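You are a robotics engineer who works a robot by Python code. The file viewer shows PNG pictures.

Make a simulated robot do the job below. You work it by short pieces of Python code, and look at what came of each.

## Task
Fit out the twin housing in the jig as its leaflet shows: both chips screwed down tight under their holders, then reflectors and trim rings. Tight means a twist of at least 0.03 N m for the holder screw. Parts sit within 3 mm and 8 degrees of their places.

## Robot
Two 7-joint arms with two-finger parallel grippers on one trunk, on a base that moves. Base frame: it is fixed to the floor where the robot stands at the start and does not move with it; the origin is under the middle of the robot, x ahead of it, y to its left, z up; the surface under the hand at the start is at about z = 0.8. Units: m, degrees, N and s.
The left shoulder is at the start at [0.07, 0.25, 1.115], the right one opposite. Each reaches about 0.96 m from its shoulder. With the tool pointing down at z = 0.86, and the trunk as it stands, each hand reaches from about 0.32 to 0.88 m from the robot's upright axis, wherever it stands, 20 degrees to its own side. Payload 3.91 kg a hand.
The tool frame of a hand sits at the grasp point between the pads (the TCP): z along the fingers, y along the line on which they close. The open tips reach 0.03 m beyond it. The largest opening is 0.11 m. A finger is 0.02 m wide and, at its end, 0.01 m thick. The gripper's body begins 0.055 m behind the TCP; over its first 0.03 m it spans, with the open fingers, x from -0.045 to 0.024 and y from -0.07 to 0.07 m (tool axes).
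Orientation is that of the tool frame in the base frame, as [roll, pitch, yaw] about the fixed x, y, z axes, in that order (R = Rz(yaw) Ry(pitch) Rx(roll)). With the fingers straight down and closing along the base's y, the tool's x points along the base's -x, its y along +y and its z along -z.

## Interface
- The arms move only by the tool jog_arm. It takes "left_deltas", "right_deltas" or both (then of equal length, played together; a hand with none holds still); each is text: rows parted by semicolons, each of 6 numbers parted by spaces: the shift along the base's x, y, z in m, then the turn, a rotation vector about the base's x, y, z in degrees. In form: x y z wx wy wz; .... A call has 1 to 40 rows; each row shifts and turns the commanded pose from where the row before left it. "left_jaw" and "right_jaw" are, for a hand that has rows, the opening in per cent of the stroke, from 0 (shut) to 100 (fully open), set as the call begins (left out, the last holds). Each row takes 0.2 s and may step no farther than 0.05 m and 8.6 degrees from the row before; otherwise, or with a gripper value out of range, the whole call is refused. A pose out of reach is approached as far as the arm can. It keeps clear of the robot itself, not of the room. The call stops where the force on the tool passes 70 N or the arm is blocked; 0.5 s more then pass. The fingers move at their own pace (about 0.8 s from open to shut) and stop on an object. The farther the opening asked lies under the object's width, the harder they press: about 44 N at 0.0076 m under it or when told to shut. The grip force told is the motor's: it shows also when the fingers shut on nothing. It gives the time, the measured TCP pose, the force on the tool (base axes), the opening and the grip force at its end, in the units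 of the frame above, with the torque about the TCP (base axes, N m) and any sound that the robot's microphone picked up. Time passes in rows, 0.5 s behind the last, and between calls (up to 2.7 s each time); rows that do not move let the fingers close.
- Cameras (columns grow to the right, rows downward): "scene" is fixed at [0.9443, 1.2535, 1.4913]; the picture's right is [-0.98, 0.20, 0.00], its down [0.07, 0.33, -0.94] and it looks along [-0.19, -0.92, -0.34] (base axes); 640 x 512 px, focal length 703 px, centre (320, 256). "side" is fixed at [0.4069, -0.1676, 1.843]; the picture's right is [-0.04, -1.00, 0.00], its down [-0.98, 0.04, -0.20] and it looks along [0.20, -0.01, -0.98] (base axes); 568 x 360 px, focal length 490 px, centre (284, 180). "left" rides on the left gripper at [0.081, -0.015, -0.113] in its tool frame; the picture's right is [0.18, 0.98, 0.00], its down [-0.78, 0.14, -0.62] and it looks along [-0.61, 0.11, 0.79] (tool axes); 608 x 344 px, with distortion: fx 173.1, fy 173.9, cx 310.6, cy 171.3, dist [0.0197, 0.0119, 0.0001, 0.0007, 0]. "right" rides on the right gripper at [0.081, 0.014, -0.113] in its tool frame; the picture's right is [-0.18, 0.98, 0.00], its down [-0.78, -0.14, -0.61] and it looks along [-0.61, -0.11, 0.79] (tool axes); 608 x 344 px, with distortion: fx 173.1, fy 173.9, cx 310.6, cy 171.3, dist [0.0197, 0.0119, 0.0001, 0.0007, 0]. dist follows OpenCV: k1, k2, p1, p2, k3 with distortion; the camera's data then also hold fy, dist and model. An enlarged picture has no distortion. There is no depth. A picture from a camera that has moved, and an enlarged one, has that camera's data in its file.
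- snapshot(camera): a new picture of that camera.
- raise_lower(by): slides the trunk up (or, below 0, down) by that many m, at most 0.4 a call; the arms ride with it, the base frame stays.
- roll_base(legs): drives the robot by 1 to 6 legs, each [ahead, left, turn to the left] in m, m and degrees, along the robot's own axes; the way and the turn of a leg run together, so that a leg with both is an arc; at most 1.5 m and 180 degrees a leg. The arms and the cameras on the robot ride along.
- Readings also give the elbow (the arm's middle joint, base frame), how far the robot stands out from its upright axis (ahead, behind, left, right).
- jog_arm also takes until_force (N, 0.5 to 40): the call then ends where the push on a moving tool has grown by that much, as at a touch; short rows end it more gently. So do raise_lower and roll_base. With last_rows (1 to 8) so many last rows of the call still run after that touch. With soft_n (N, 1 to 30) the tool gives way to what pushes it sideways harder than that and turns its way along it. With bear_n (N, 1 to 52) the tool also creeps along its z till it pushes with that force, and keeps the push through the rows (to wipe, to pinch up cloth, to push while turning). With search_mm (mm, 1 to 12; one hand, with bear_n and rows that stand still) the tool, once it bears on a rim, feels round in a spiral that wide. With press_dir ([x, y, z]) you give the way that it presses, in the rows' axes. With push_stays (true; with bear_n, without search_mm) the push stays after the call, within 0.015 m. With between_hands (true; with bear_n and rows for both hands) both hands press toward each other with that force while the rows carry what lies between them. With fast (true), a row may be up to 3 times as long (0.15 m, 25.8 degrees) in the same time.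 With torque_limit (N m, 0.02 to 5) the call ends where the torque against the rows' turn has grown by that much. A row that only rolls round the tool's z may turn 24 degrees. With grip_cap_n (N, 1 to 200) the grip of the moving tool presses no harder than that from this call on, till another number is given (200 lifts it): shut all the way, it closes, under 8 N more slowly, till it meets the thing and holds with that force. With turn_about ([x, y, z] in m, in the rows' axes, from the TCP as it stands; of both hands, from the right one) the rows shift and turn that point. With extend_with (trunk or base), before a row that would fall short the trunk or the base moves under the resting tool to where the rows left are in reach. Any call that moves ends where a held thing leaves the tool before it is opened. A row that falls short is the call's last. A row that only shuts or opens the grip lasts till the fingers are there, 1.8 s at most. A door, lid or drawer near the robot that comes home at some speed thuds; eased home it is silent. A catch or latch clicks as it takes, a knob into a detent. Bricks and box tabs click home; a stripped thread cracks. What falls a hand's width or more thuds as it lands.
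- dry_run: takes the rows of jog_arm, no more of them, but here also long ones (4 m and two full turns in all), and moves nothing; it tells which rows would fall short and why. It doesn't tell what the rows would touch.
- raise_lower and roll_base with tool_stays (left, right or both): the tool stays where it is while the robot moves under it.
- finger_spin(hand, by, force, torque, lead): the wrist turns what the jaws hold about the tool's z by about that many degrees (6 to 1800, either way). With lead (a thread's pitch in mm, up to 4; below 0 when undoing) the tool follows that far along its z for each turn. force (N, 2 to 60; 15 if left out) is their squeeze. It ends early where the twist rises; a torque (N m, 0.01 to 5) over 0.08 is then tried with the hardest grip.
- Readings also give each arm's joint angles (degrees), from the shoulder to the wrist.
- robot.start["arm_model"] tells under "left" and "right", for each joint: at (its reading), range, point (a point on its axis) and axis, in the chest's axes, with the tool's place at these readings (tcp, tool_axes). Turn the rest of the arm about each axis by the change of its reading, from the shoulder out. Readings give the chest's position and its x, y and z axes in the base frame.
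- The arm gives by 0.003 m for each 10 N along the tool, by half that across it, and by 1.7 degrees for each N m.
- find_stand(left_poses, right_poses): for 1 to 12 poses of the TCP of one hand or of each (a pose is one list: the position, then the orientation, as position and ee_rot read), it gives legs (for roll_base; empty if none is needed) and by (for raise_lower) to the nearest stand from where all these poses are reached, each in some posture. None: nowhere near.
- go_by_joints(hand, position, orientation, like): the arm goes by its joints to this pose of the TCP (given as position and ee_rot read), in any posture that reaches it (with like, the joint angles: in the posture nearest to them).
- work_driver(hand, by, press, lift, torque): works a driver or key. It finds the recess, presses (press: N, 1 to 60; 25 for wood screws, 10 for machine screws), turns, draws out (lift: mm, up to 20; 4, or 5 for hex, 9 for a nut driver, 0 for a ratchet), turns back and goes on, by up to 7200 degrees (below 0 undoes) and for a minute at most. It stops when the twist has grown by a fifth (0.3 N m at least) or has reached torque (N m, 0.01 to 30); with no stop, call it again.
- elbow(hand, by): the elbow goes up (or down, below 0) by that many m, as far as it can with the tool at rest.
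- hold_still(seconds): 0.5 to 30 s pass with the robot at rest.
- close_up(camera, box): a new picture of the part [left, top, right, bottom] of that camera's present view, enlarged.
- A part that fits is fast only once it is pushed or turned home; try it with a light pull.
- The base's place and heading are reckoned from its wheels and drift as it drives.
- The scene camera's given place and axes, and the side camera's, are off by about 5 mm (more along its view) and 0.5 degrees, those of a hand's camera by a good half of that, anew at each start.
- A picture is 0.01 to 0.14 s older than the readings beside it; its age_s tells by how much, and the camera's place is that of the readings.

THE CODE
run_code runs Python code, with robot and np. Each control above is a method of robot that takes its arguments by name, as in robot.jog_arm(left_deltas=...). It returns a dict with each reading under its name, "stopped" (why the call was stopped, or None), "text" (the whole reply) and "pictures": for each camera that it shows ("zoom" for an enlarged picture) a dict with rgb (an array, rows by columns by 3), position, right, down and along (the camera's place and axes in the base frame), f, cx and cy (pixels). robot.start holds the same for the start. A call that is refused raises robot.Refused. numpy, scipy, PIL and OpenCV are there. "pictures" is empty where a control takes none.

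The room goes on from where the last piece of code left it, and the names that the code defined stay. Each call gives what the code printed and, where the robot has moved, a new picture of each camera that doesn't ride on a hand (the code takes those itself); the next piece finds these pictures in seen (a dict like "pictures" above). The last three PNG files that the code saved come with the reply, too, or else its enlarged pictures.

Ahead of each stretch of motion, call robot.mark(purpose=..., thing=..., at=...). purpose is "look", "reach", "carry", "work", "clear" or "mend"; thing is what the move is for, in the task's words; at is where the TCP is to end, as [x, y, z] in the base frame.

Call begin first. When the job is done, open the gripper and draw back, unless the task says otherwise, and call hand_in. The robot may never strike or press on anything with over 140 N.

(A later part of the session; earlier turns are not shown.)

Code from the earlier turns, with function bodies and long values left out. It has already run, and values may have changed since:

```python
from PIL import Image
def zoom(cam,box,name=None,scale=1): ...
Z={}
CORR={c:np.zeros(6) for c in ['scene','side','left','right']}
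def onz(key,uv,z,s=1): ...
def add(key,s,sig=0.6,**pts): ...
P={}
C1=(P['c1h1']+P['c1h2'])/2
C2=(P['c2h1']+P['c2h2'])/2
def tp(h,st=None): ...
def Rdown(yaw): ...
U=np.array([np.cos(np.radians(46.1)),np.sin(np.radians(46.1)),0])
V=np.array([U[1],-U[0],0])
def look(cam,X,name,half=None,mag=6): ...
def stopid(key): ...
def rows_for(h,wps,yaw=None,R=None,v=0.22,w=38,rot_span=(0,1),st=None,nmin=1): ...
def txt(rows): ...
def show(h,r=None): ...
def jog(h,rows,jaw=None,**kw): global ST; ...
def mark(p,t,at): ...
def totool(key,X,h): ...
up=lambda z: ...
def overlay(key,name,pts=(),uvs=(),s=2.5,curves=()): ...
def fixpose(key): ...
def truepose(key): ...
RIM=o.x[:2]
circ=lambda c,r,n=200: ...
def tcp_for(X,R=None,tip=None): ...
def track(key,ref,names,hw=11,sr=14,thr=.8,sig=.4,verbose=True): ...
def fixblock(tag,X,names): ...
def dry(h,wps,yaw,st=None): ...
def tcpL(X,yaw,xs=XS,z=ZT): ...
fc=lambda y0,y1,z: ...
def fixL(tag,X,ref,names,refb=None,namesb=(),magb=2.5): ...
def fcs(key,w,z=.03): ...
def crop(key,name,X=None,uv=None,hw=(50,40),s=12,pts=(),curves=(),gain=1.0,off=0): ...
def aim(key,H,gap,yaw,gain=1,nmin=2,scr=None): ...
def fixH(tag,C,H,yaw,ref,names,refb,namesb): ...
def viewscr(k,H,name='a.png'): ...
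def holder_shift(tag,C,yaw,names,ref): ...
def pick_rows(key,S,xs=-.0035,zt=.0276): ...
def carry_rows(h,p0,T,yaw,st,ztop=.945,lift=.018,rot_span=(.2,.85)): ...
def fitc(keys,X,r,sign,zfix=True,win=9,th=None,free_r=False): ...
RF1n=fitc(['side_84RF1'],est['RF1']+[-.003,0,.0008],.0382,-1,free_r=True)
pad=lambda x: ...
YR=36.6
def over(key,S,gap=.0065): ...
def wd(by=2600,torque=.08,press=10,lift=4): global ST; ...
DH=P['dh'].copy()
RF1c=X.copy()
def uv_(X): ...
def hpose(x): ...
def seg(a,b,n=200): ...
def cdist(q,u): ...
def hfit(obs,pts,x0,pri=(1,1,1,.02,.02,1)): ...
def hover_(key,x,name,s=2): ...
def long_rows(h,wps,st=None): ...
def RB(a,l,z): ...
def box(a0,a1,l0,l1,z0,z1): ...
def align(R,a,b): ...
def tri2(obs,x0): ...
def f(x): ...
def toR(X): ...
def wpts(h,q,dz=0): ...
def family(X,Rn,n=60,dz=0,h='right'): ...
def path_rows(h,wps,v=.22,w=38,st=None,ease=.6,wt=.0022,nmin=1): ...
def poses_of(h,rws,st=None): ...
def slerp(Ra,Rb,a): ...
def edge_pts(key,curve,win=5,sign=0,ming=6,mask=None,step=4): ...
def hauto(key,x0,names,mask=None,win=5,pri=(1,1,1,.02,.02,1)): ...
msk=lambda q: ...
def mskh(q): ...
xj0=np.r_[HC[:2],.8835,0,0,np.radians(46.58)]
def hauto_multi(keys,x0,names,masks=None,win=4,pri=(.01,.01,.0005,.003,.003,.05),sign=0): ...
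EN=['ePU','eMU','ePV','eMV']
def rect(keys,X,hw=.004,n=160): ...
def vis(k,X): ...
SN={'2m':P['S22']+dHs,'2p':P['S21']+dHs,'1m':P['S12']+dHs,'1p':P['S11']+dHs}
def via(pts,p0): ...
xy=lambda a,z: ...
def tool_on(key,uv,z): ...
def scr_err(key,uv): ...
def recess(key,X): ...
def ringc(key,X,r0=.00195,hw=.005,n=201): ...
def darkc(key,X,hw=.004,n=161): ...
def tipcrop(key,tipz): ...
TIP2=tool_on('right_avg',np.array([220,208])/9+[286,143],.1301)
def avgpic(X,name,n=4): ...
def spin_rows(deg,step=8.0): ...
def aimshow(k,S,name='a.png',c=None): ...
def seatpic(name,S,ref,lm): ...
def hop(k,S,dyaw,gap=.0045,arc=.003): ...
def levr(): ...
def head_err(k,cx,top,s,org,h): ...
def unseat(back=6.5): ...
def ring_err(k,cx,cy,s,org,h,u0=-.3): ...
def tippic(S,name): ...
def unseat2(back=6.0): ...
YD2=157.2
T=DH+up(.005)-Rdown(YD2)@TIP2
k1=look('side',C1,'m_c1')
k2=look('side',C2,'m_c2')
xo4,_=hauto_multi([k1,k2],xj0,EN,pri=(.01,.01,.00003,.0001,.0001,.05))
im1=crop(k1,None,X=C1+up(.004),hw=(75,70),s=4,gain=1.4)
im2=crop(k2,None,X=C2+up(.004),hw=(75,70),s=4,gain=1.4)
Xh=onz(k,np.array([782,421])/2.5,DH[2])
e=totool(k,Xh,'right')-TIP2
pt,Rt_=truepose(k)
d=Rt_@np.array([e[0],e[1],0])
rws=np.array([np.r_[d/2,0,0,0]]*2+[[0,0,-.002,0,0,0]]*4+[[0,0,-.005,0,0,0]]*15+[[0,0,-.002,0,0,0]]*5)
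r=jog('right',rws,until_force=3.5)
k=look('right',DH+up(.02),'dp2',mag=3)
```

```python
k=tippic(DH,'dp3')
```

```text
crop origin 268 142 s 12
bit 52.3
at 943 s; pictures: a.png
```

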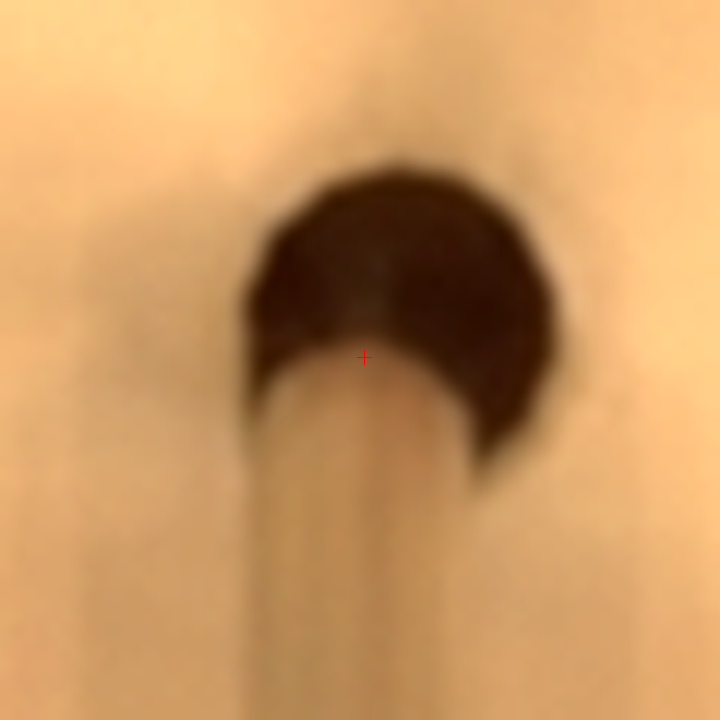

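```python
d=ring_err(k,402,325,12,(268,142),.0003,u0=0)
rws=np.array([np.r_[d,0,0,0],[0]*6]+[[0,0,-.0015,0,0,0]]*3+[[0,0,-.005,0,0,0]]*15+[[0,0,-.002,0,0,0]]*5)
r=jog('right',rws,until_force=4)
k=look('right',DH+up(.02),'dp4',mag=3); overlay(k,'b.png',s=2.2)
```

```text
px 3.2 2.3 shift mm [ 0.08 -0.91  0.  ]
right t 944.8 p [0.4168, -0.4609, 1.0176] rot [179.8, 0.1, -22.6] yaw 157.4 F [0.3, 0.1, -0.1] M [0.02, 0.01, -0.03] w 0.0246 43.9 q [90.7, 48.6, -78.9, 104.2, 93.1, -101.2, -144.9] stopped: stopped in row 5 (right hand): the force on the tool changed by as much as was asked; the commanded pose now lies on the row's line, as far along as the tool got []
at 945 s; pictures: scene, side, b.png
```

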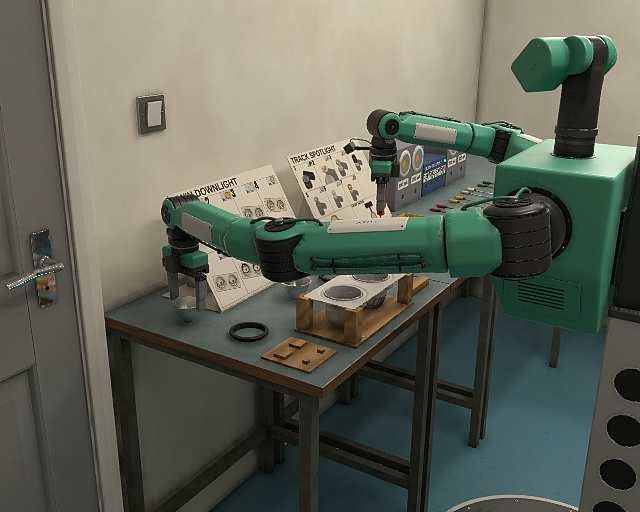

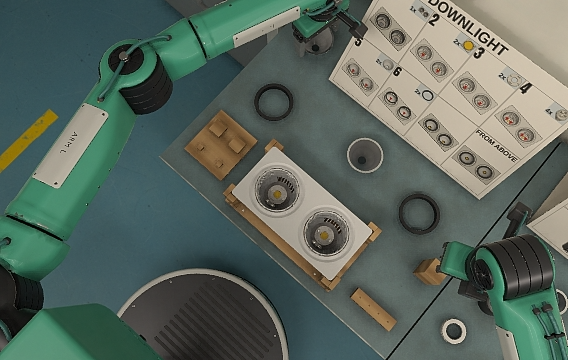

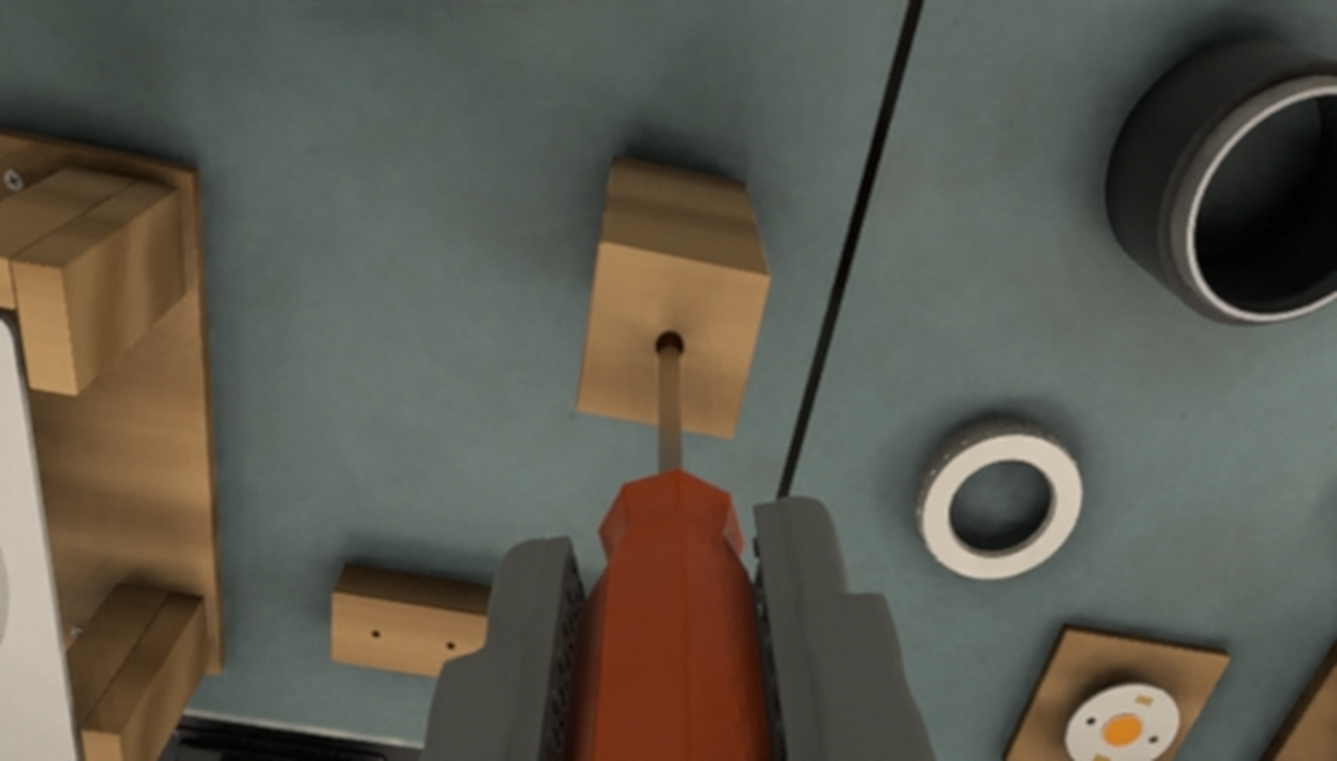

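```python
k=avgpic(DH,'dp5',n=6); pt,Rt_=truepose(k); crop(k,'a.png',X=pt+Rt_@TIP2,hw=(30,30),s=12,gain=3.0,pts=[pt+Rt_@TIP2]); print(pt, pt+Rt_@TIP2, Rt_[:,2])
```

```text
crop origin 277 145 s 12
[ 0.4168 -0.461   1.0188] [ 0.417  -0.4619  0.8887] [-0.0032 -0.0005 -1.    ]
at 945 s; pictures: a.png
```

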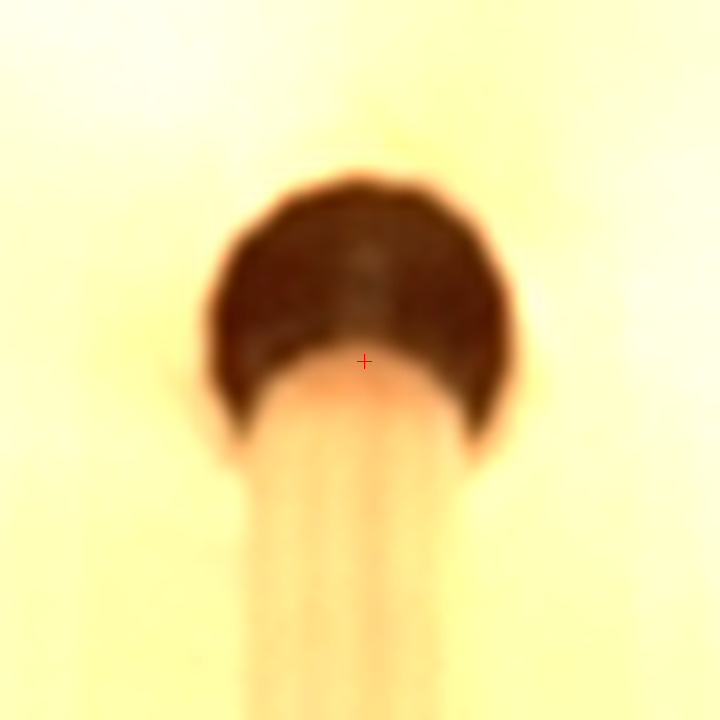

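```python
d=ring_err(k,361,330,12,(277,145),0,u0=0)
rws=np.array([np.r_[d,0,0,0],[0]*6]+[[0,0,-.0015,0,0,0]]*3+[[0,0,-.005,0,0,0]]*15+[[0,0,-.002,0,0,0]]*5)
r=jog('right',rws,until_force=4)
k=look('right',DH+up(.02),'dp6',mag=3); overlay(k,'b.png',s=2.2)
if r['right_position'][2]>1.0: k=tippic(DH,'dp7')
```

```text
px -0.3 2.6 shift mm [ 0.58 -0.27  0.  ]
right t 950.3 p [0.4167, -0.461, 0.9334] rot [179.8, 0.0, -22.6] yaw 157.4 F [0.3, -0.5, 0.9] M [-0.03, -0.03, 0.01] w 0.0246 43.7 q [83.0, 49.2, -81.4, 105.2, 86.1, -94.4, -145.4] stopped: stopped in row 25 (right hand): the force on the tool changed by as much as was asked; the commanded pose now lies on the row's line, as far along as the tool got []
at 950 s; pictures: scene, side, b.png
```

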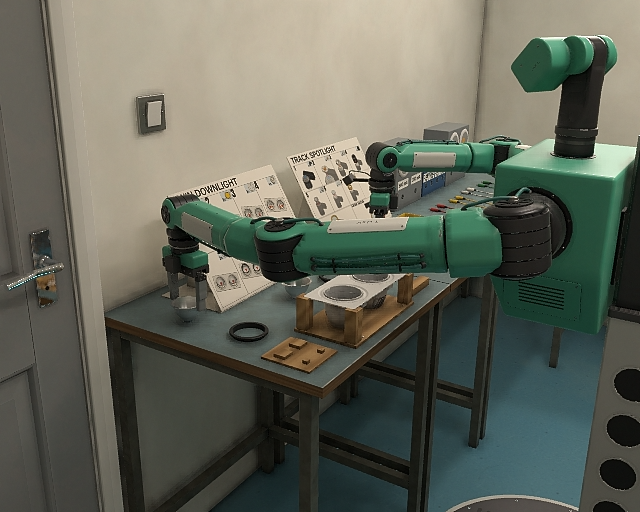

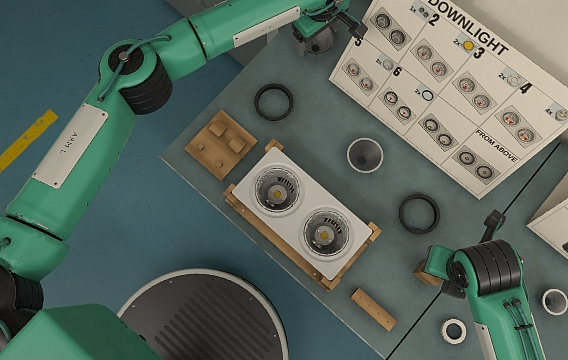

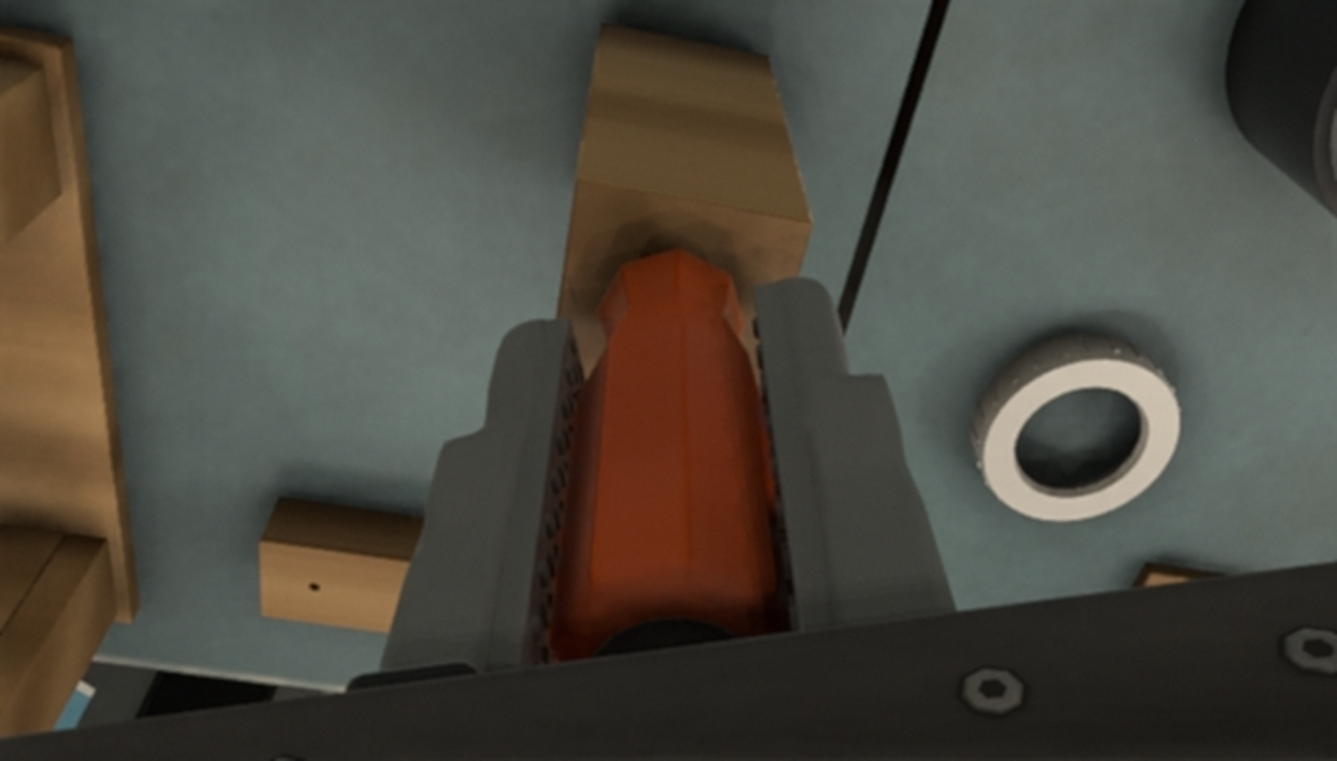

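```python
p,R=tp('right'); TR=RB(.50,-.47,1.05)
rw=np.r_[np.zeros((1,6)),rows_for('right',[p+up(.05),p+up(.092)+(TR-p)*[.04,.04,0],np.r_[(p+(TR-p)*.4)[:2],1.05],TR],yaw=136.6,rot_span=(.35,1),v=.2)]
print((p+np.cumsum(rw[:,:3],0)).round(3)); dd=robot.dry_run(right_deltas=txt(rw))['text']; print(dd)
if dd.startswith('every'):
    mark('clear','screwdriver',TR)
    r=jog('right',rw,jaw=.05); show('left')
    k=look('left',RF1n,'rf1a',mag=2.5); CORR.setdefault(stopid(k),np.zeros(6))
    X=fitc([k],RF1c,.038,-1,win=10,th=YR+np.r_[np.arange(130,231,3),np.arange(-50,51,3)],free_r=True); print(totool(k,X,'left')*1000)
    overlay(k,'b.png',[X],curves=[circ(X,.038)])
    k=look('scene',RF1n+up(.02),'rf1a',mag=6); overlay(k,'c.png',[RF1n],curves=[circ(RF1n,.038,80)]+fcs('left_rf1a',.0435,.0302),s=2)
    Z['side_lf2']=zoom('side',[335,40,430,125]); overlay('side_lf2','a.png',s=2.4)
```

```text
[[ 0.417 -0.461  0.933]
 [ 0.417 -0.461  0.948]
 [ 0.417 -0.461  0.969]
 [ 0.416 -0.461  0.997]
 [ 0.408 -0.465  1.025]
 [ 0.387 -0.477  1.039]
 [ 0.353 -0.495  1.048]
 [ 0.321 -0.512  1.05 ]
 [ 0.292 -0.528  1.05 ]
 [ 0.266 -0.542  1.05 ]
 [ 0.242 -0.555  1.05 ]
 [ 0.223 -0.565  1.05 ]
 [ 0.21  -0.572  1.05 ]]
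every row is in reach
right t 953.6 p [0.2106, -0.5738, 1.0509] rot [-179.8, -0.2, -43.6] yaw 136.4 F [-0.1, -0.1, -1.0] M [0.01, 0.0, -0.02] w 0.0496 0.1 q [87.6, 76.9, -70.9, 106.9, 94.5, -105.7, -149.4] stopped: None []
left t 953.6 p [0.9291, -0.2587, 0.8709] rot [180.0, 0.1, -143.5] yaw 36.5 F [-0.5, -0.3, -0.5] M [-0.03, 0.01, 0.0] w 0.0863 0.1 q [80.6, 19.2, -78.8, 40.6, -102.0, 88.3, -79.3] stopped: None []
[ 929.2 -258.3  845.4] 38.31 [61] 0.14
[-1.2379 -0.2096 25.5082]
at 954 s; pictures: scene, side, b.png, c.png, a.png
```

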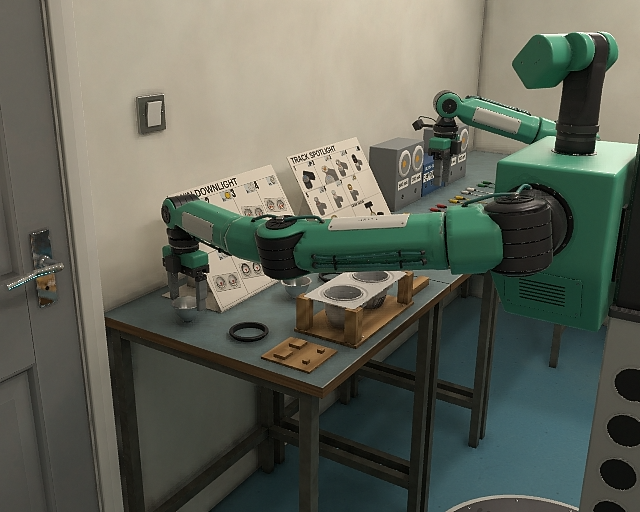

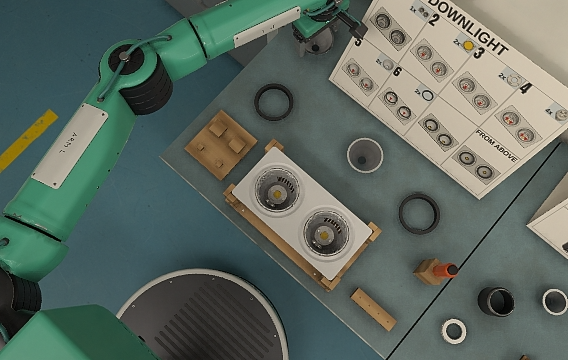

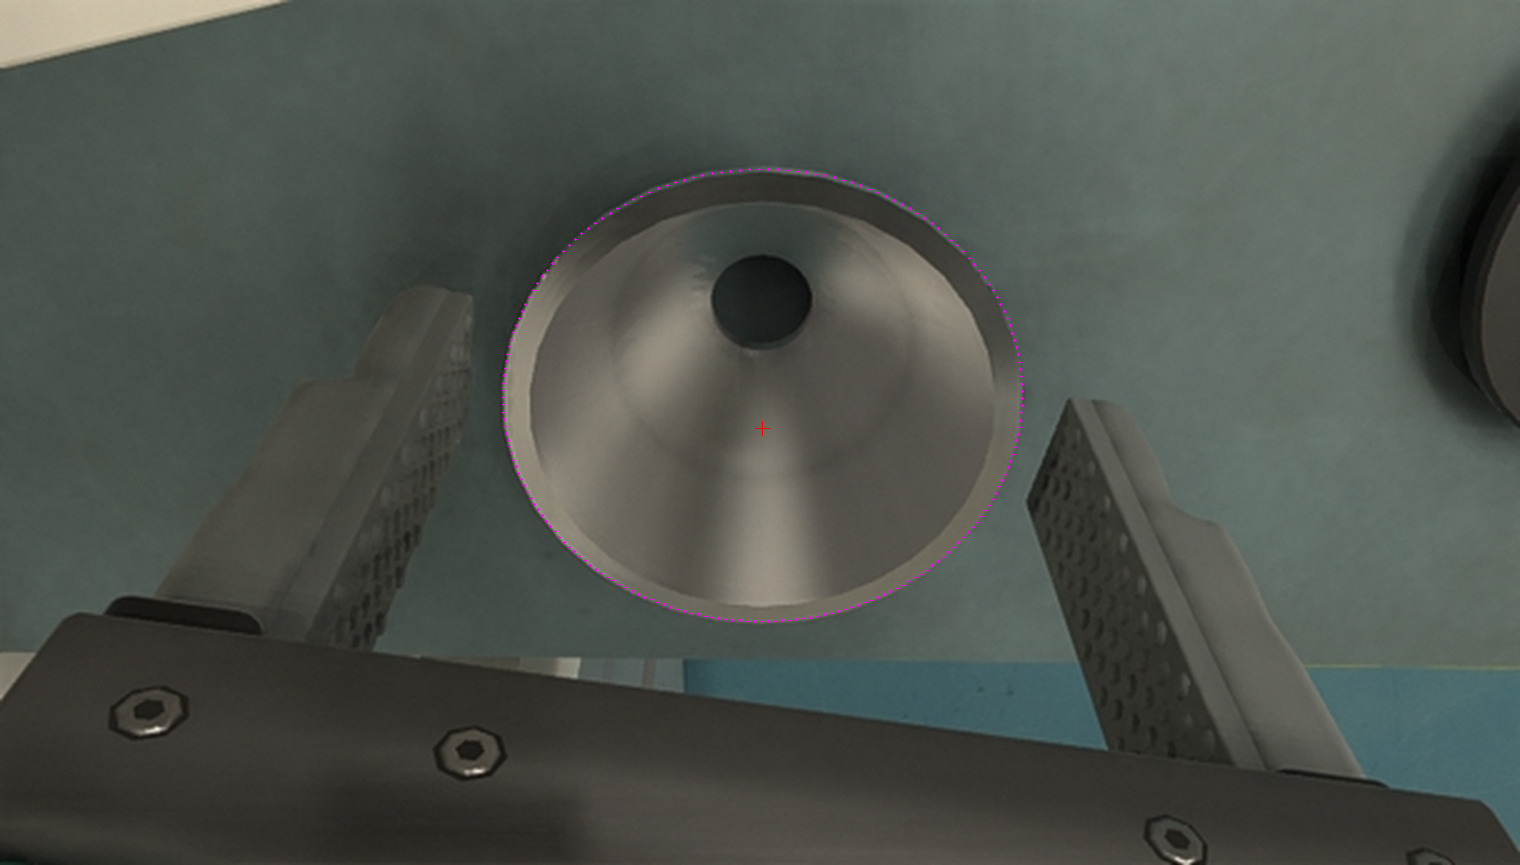

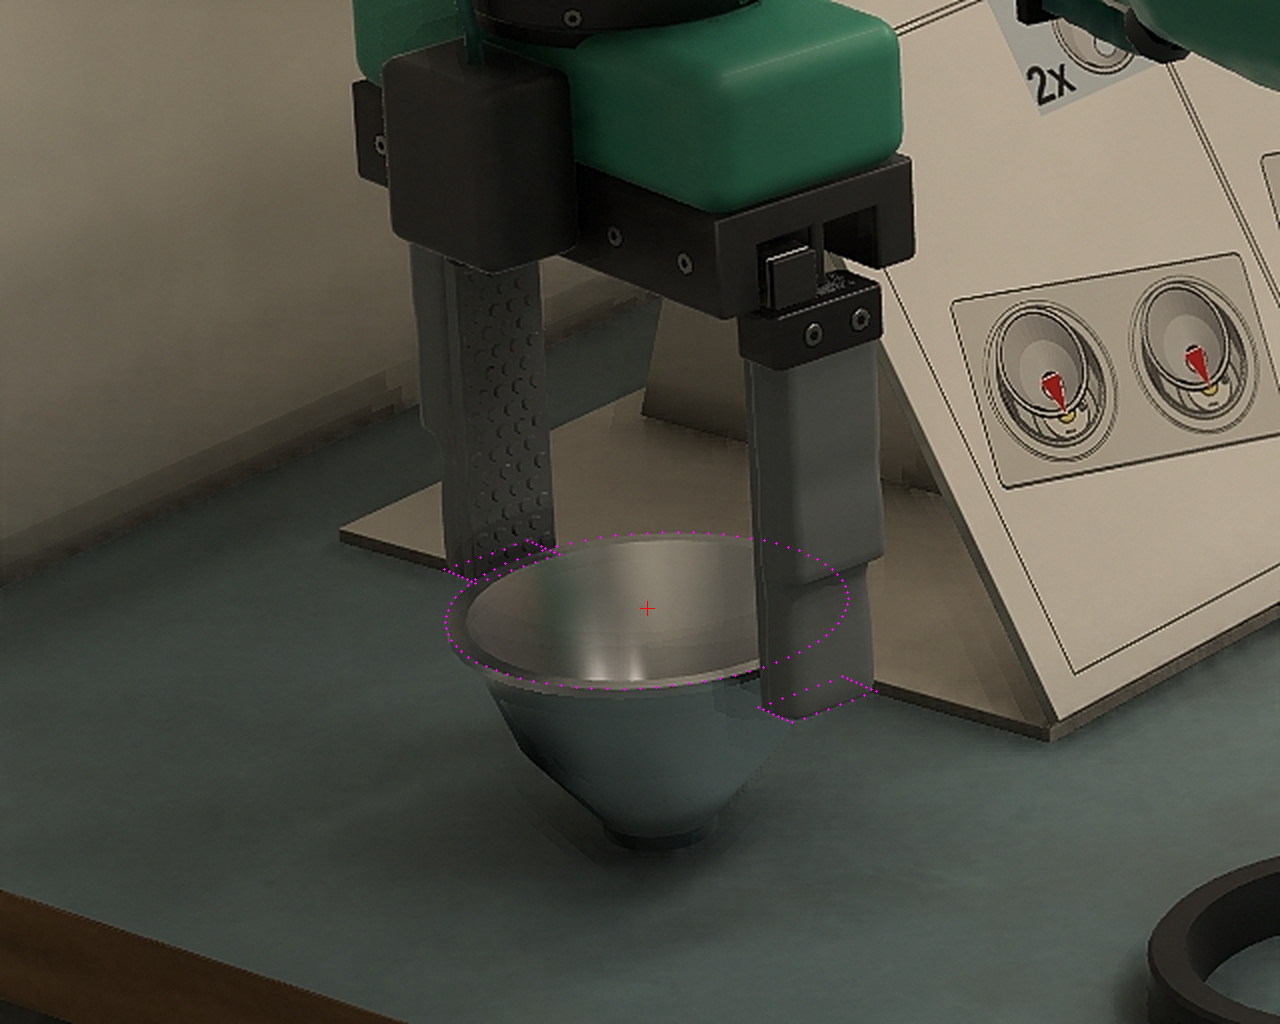

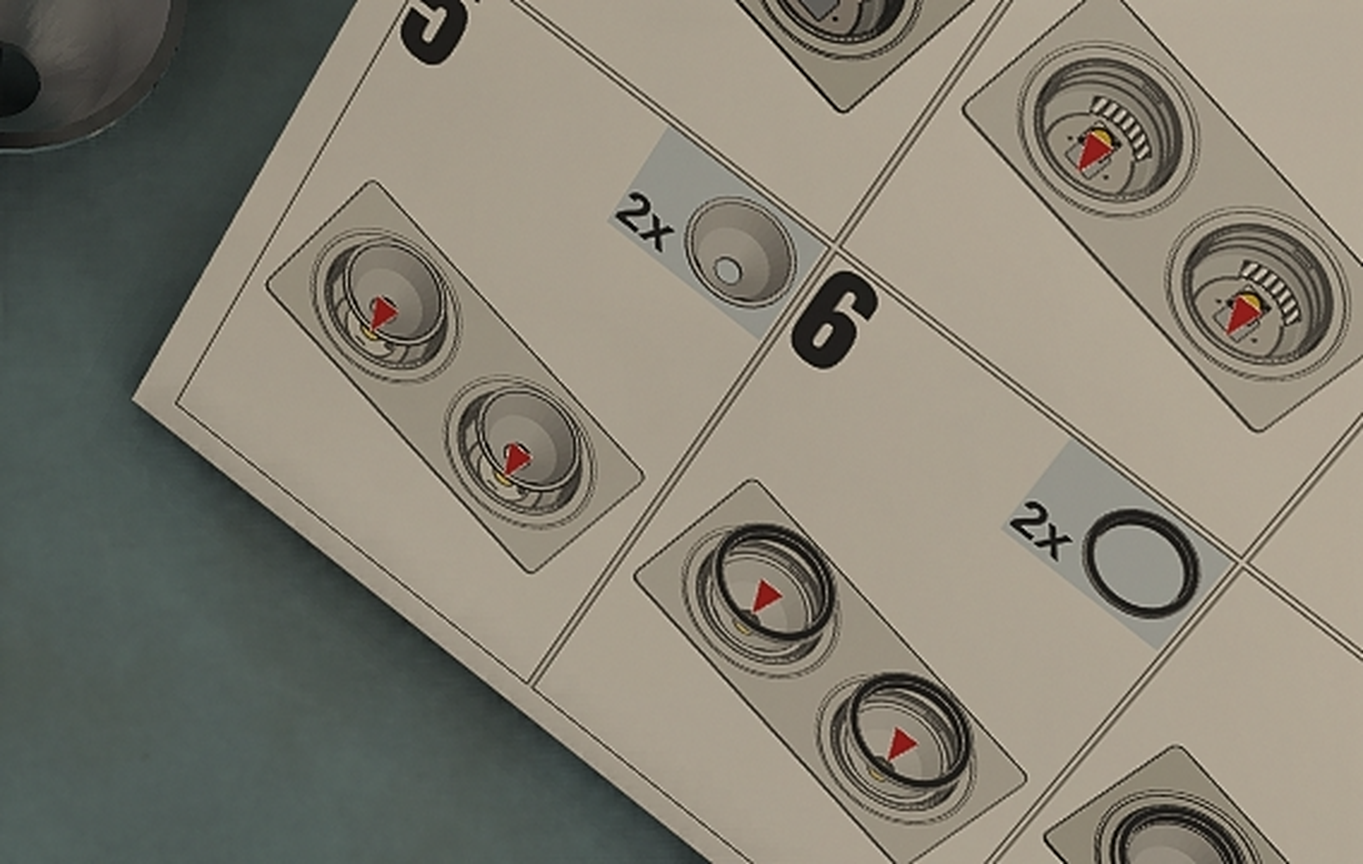

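```python
p,R=tp('left')
mark('reach','reflector',p)
r=jog('left',np.zeros((1,6)),jaw=0,grip_cap_n=12)
k=look('left',RF1n,'rf1b',mag=2.5); CORR.setdefault(stopid(k),np.zeros(6)); overlay(k,'a.png',s=2)
if .070<r['left_grip_width']<.080:
    mark('carry','reflector',np.r_[C1[:2],.918])
    r=jog('left',np.array([[0,0,.002,0,0,0],[0,0,.005,0,0,0],[0,0,.007,0,0,0],[0,0,.005,0,0,0]]))
    k=look('left',RF1n+up(.019),'rf1c',mag=2.5); overlay(k,'b.png',s=2)
    k2=look('scene',RF1n+up(.03),'rf1c',mag=6); overlay(k2,'c.png',s=1.6)
```

```text
left t 954.9 p [0.9287, -0.2598, 0.8708] rot [179.8, 0.1, -143.4] yaw 36.6 F [0.6, -1.1, -0.4] M [0.01, 0.01, 0.03] w 0.0752 12.2 q [80.6, 19.3, -78.8, 40.7, -102.0, 88.4, -79.3] stopped: None []
left t 956.0 p [0.9284, -0.2602, 0.8887] rot [179.9, 0.1, -143.4] yaw 36.6 F [0.7, 0.1, -0.3] M [0.0, 0.0, 0.02] w 0.0752 12.0 q [81.9, 19.7, -78.6, 41.5, -101.6, 89.9, -78.8] stopped: None []
at 956 s; pictures: scene, side, a.png, b.png, c.png
```

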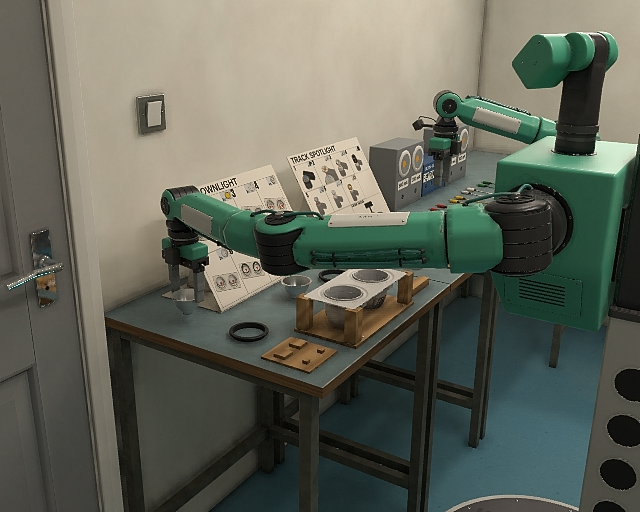

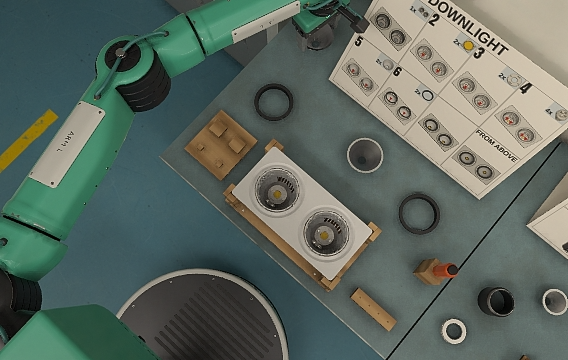

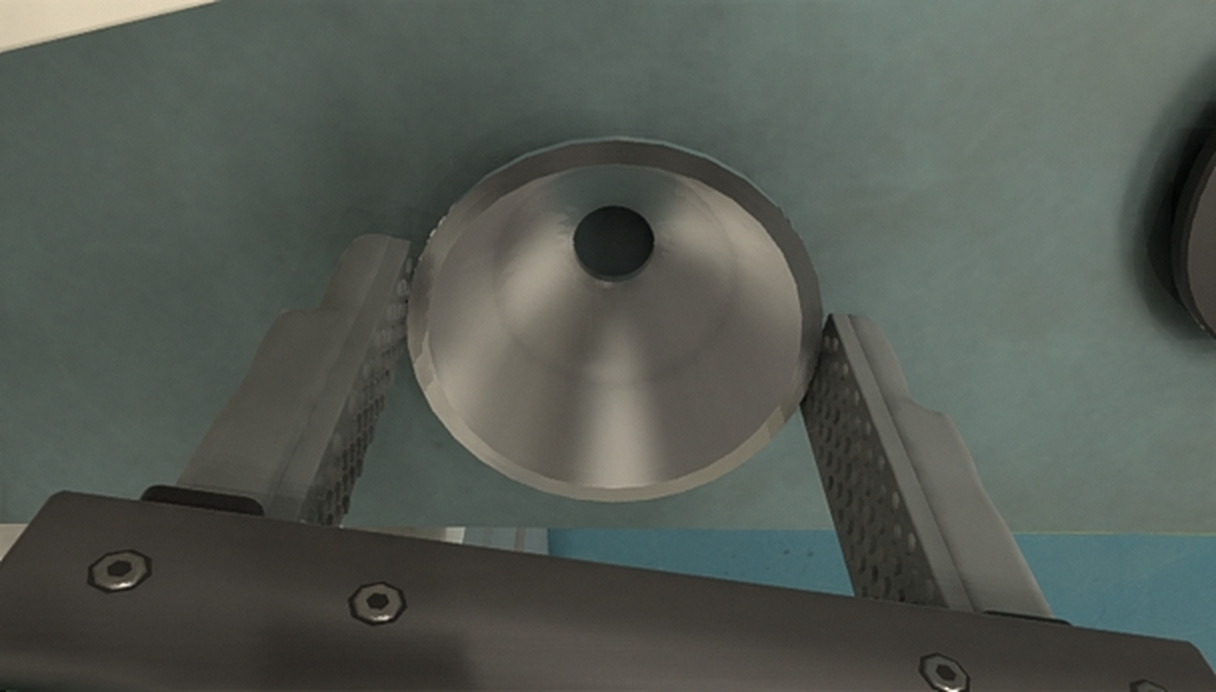

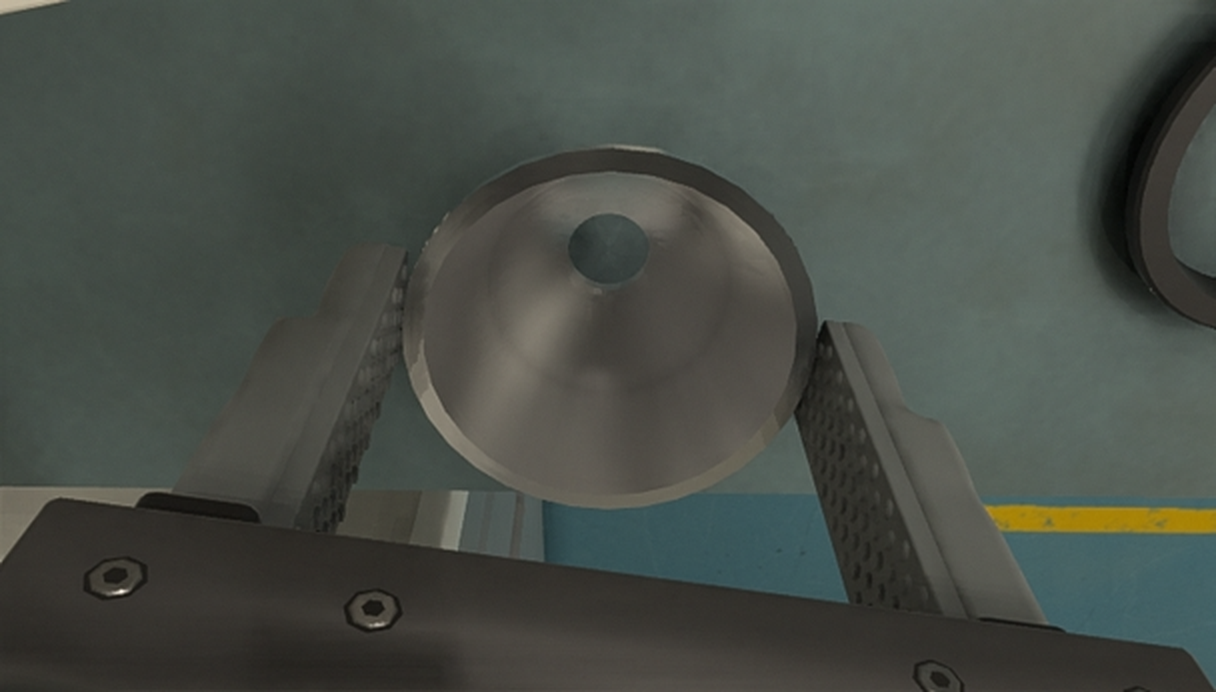

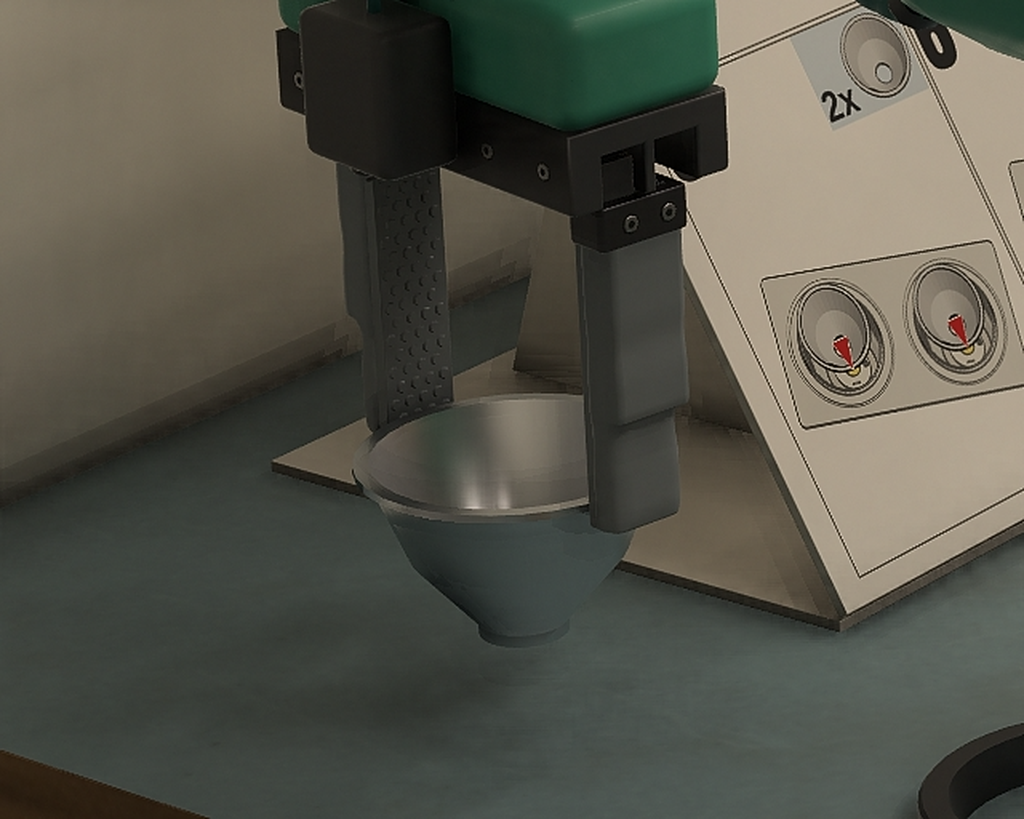

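```python
def in_hand(k,X0,r,th,sign=-1,win=8):
    CORR.setdefault(stopid(k),np.zeros(6)); X=fitc([k],X0,r,sign,win=win,th=th,zfix=False); t_=totool(k,X,'left'); print('in hand',(t_*1000).round(2)); return t_
pt,Rt_=truepose(k); RFt=in_hand(k,pt+Rt_@[-.001,0,.0255],.0383,YR+np.r_[np.arange(120,241,3),np.arange(-60,61,3)])
def hshift(xnew,C):
    t0,R0=hpose(np.r_[.5410,-.2074,.8835,0,0,np.radians(46.6)]); t1,R1=hpose(np.r_[xnew[:2],.8835,0,0,xnew[5]]); return t1+R1@R0.T@(C-t0)
C1n,C2n=hshift(xo4,C1),hshift(xo4,C2); print(C1n,C2n)
V3=np.r_[V[:2],0]; U3=np.r_[U[:2],0]
p,R=tp('left'); Rl=Rdown(YR)
T=np.r_[(C1n-V3*.0007-Rl@RFt)[:2],.8857+.0312+.010]; d=(T-p)*[1,1,0]
rw=rows_for('left',[np.r_[(p+d*.05)[:2],.925],np.r_[(p+d*.3)[:2],.968],np.r_[(p+d*.65)[:2],.98],np.r_[(p+d*.93)[:2],.976],np.r_[T[:2],.952],T],R=Rl,v=.16)
print((p+np.cumsum(rw[:,:3],0)).round(3)); dd=robot.dry_run(left_deltas=txt(rw))['text']; print(dd)
```

```text
[ 930.3 -256.7  865.5] 38.3 [57] 0.15
in hand [-1.61  0.3  25.13]
[ 0.5865 -0.1605  0.8268] [ 0.4975 -0.2539  0.8268]
[[ 0.924 -0.259  0.901]
 [ 0.918 -0.257  0.916]
 [ 0.907 -0.254  0.929]
 [ 0.891 -0.249  0.942]
 [ 0.868 -0.243  0.954]
 [ 0.841 -0.235  0.964]
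 [ 0.814 -0.227  0.97 ]
 [ 0.786 -0.219  0.974]
 [ 0.756 -0.211  0.978]
 [ 0.726 -0.202  0.98 ]
 [ 0.697 -0.194  0.98 ]
 [ 0.668 -0.185  0.98 ]
 [ 0.641 -0.177  0.978]
 [ 0.617 -0.171  0.977]
 [ 0.598 -0.165  0.971]
 [ 0.585 -0.161  0.954]
 [ 0.585 -0.161  0.94 ]
 [ 0.585 -0.161  0.927]]
every row is in reach
at 956 s; pictures: scene, side
```

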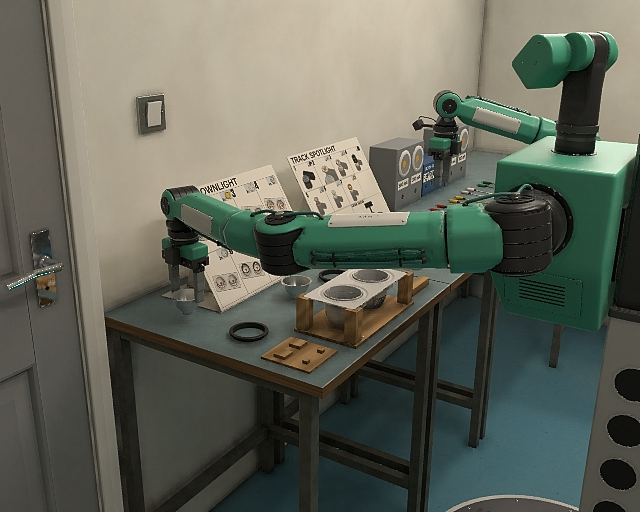

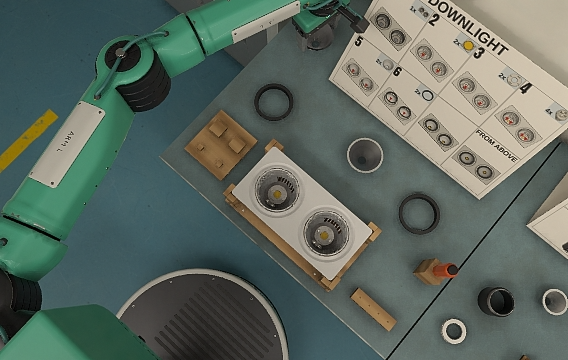

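```python
mark('carry','reflector',T-up(.009))
r=jog('left',rw)
k=look('left',C1n+up(.06),'rf1d',mag=2.3); pt,Rt_=truepose(k)
overlay(k,'a.png',curves=[circ(C1n+up(RIM[0]),RIM[1]),circ(pt+Rt_@RFt,.0383,60)],s=2.4)
k2=look('scene',C1n+up(.065),'rf1d',mag=6); overlay(k2,'b.png',s=2,curves=[circ(C1n+up(RIM[0]),RIM[1],80)])
k3=look('side',C1n+up(.06),'rf1d',mag=6); overlay(k3,'c.png',s=2)
```

```text
left t 960.0 p [0.5853, -0.161, 0.929] rot [179.8, 0.1, -143.4] yaw 36.6 F [-0.8, -0.8, -0.8] M [-0.01, 0.02, 0.01] w 0.0752 11.8 q [81.4, 32.4, -81.4, 115.1, -94.9, 96.7, -18.1] stopped: None []
at 960 s; pictures: scene, side, a.png, b.png, c.png
```

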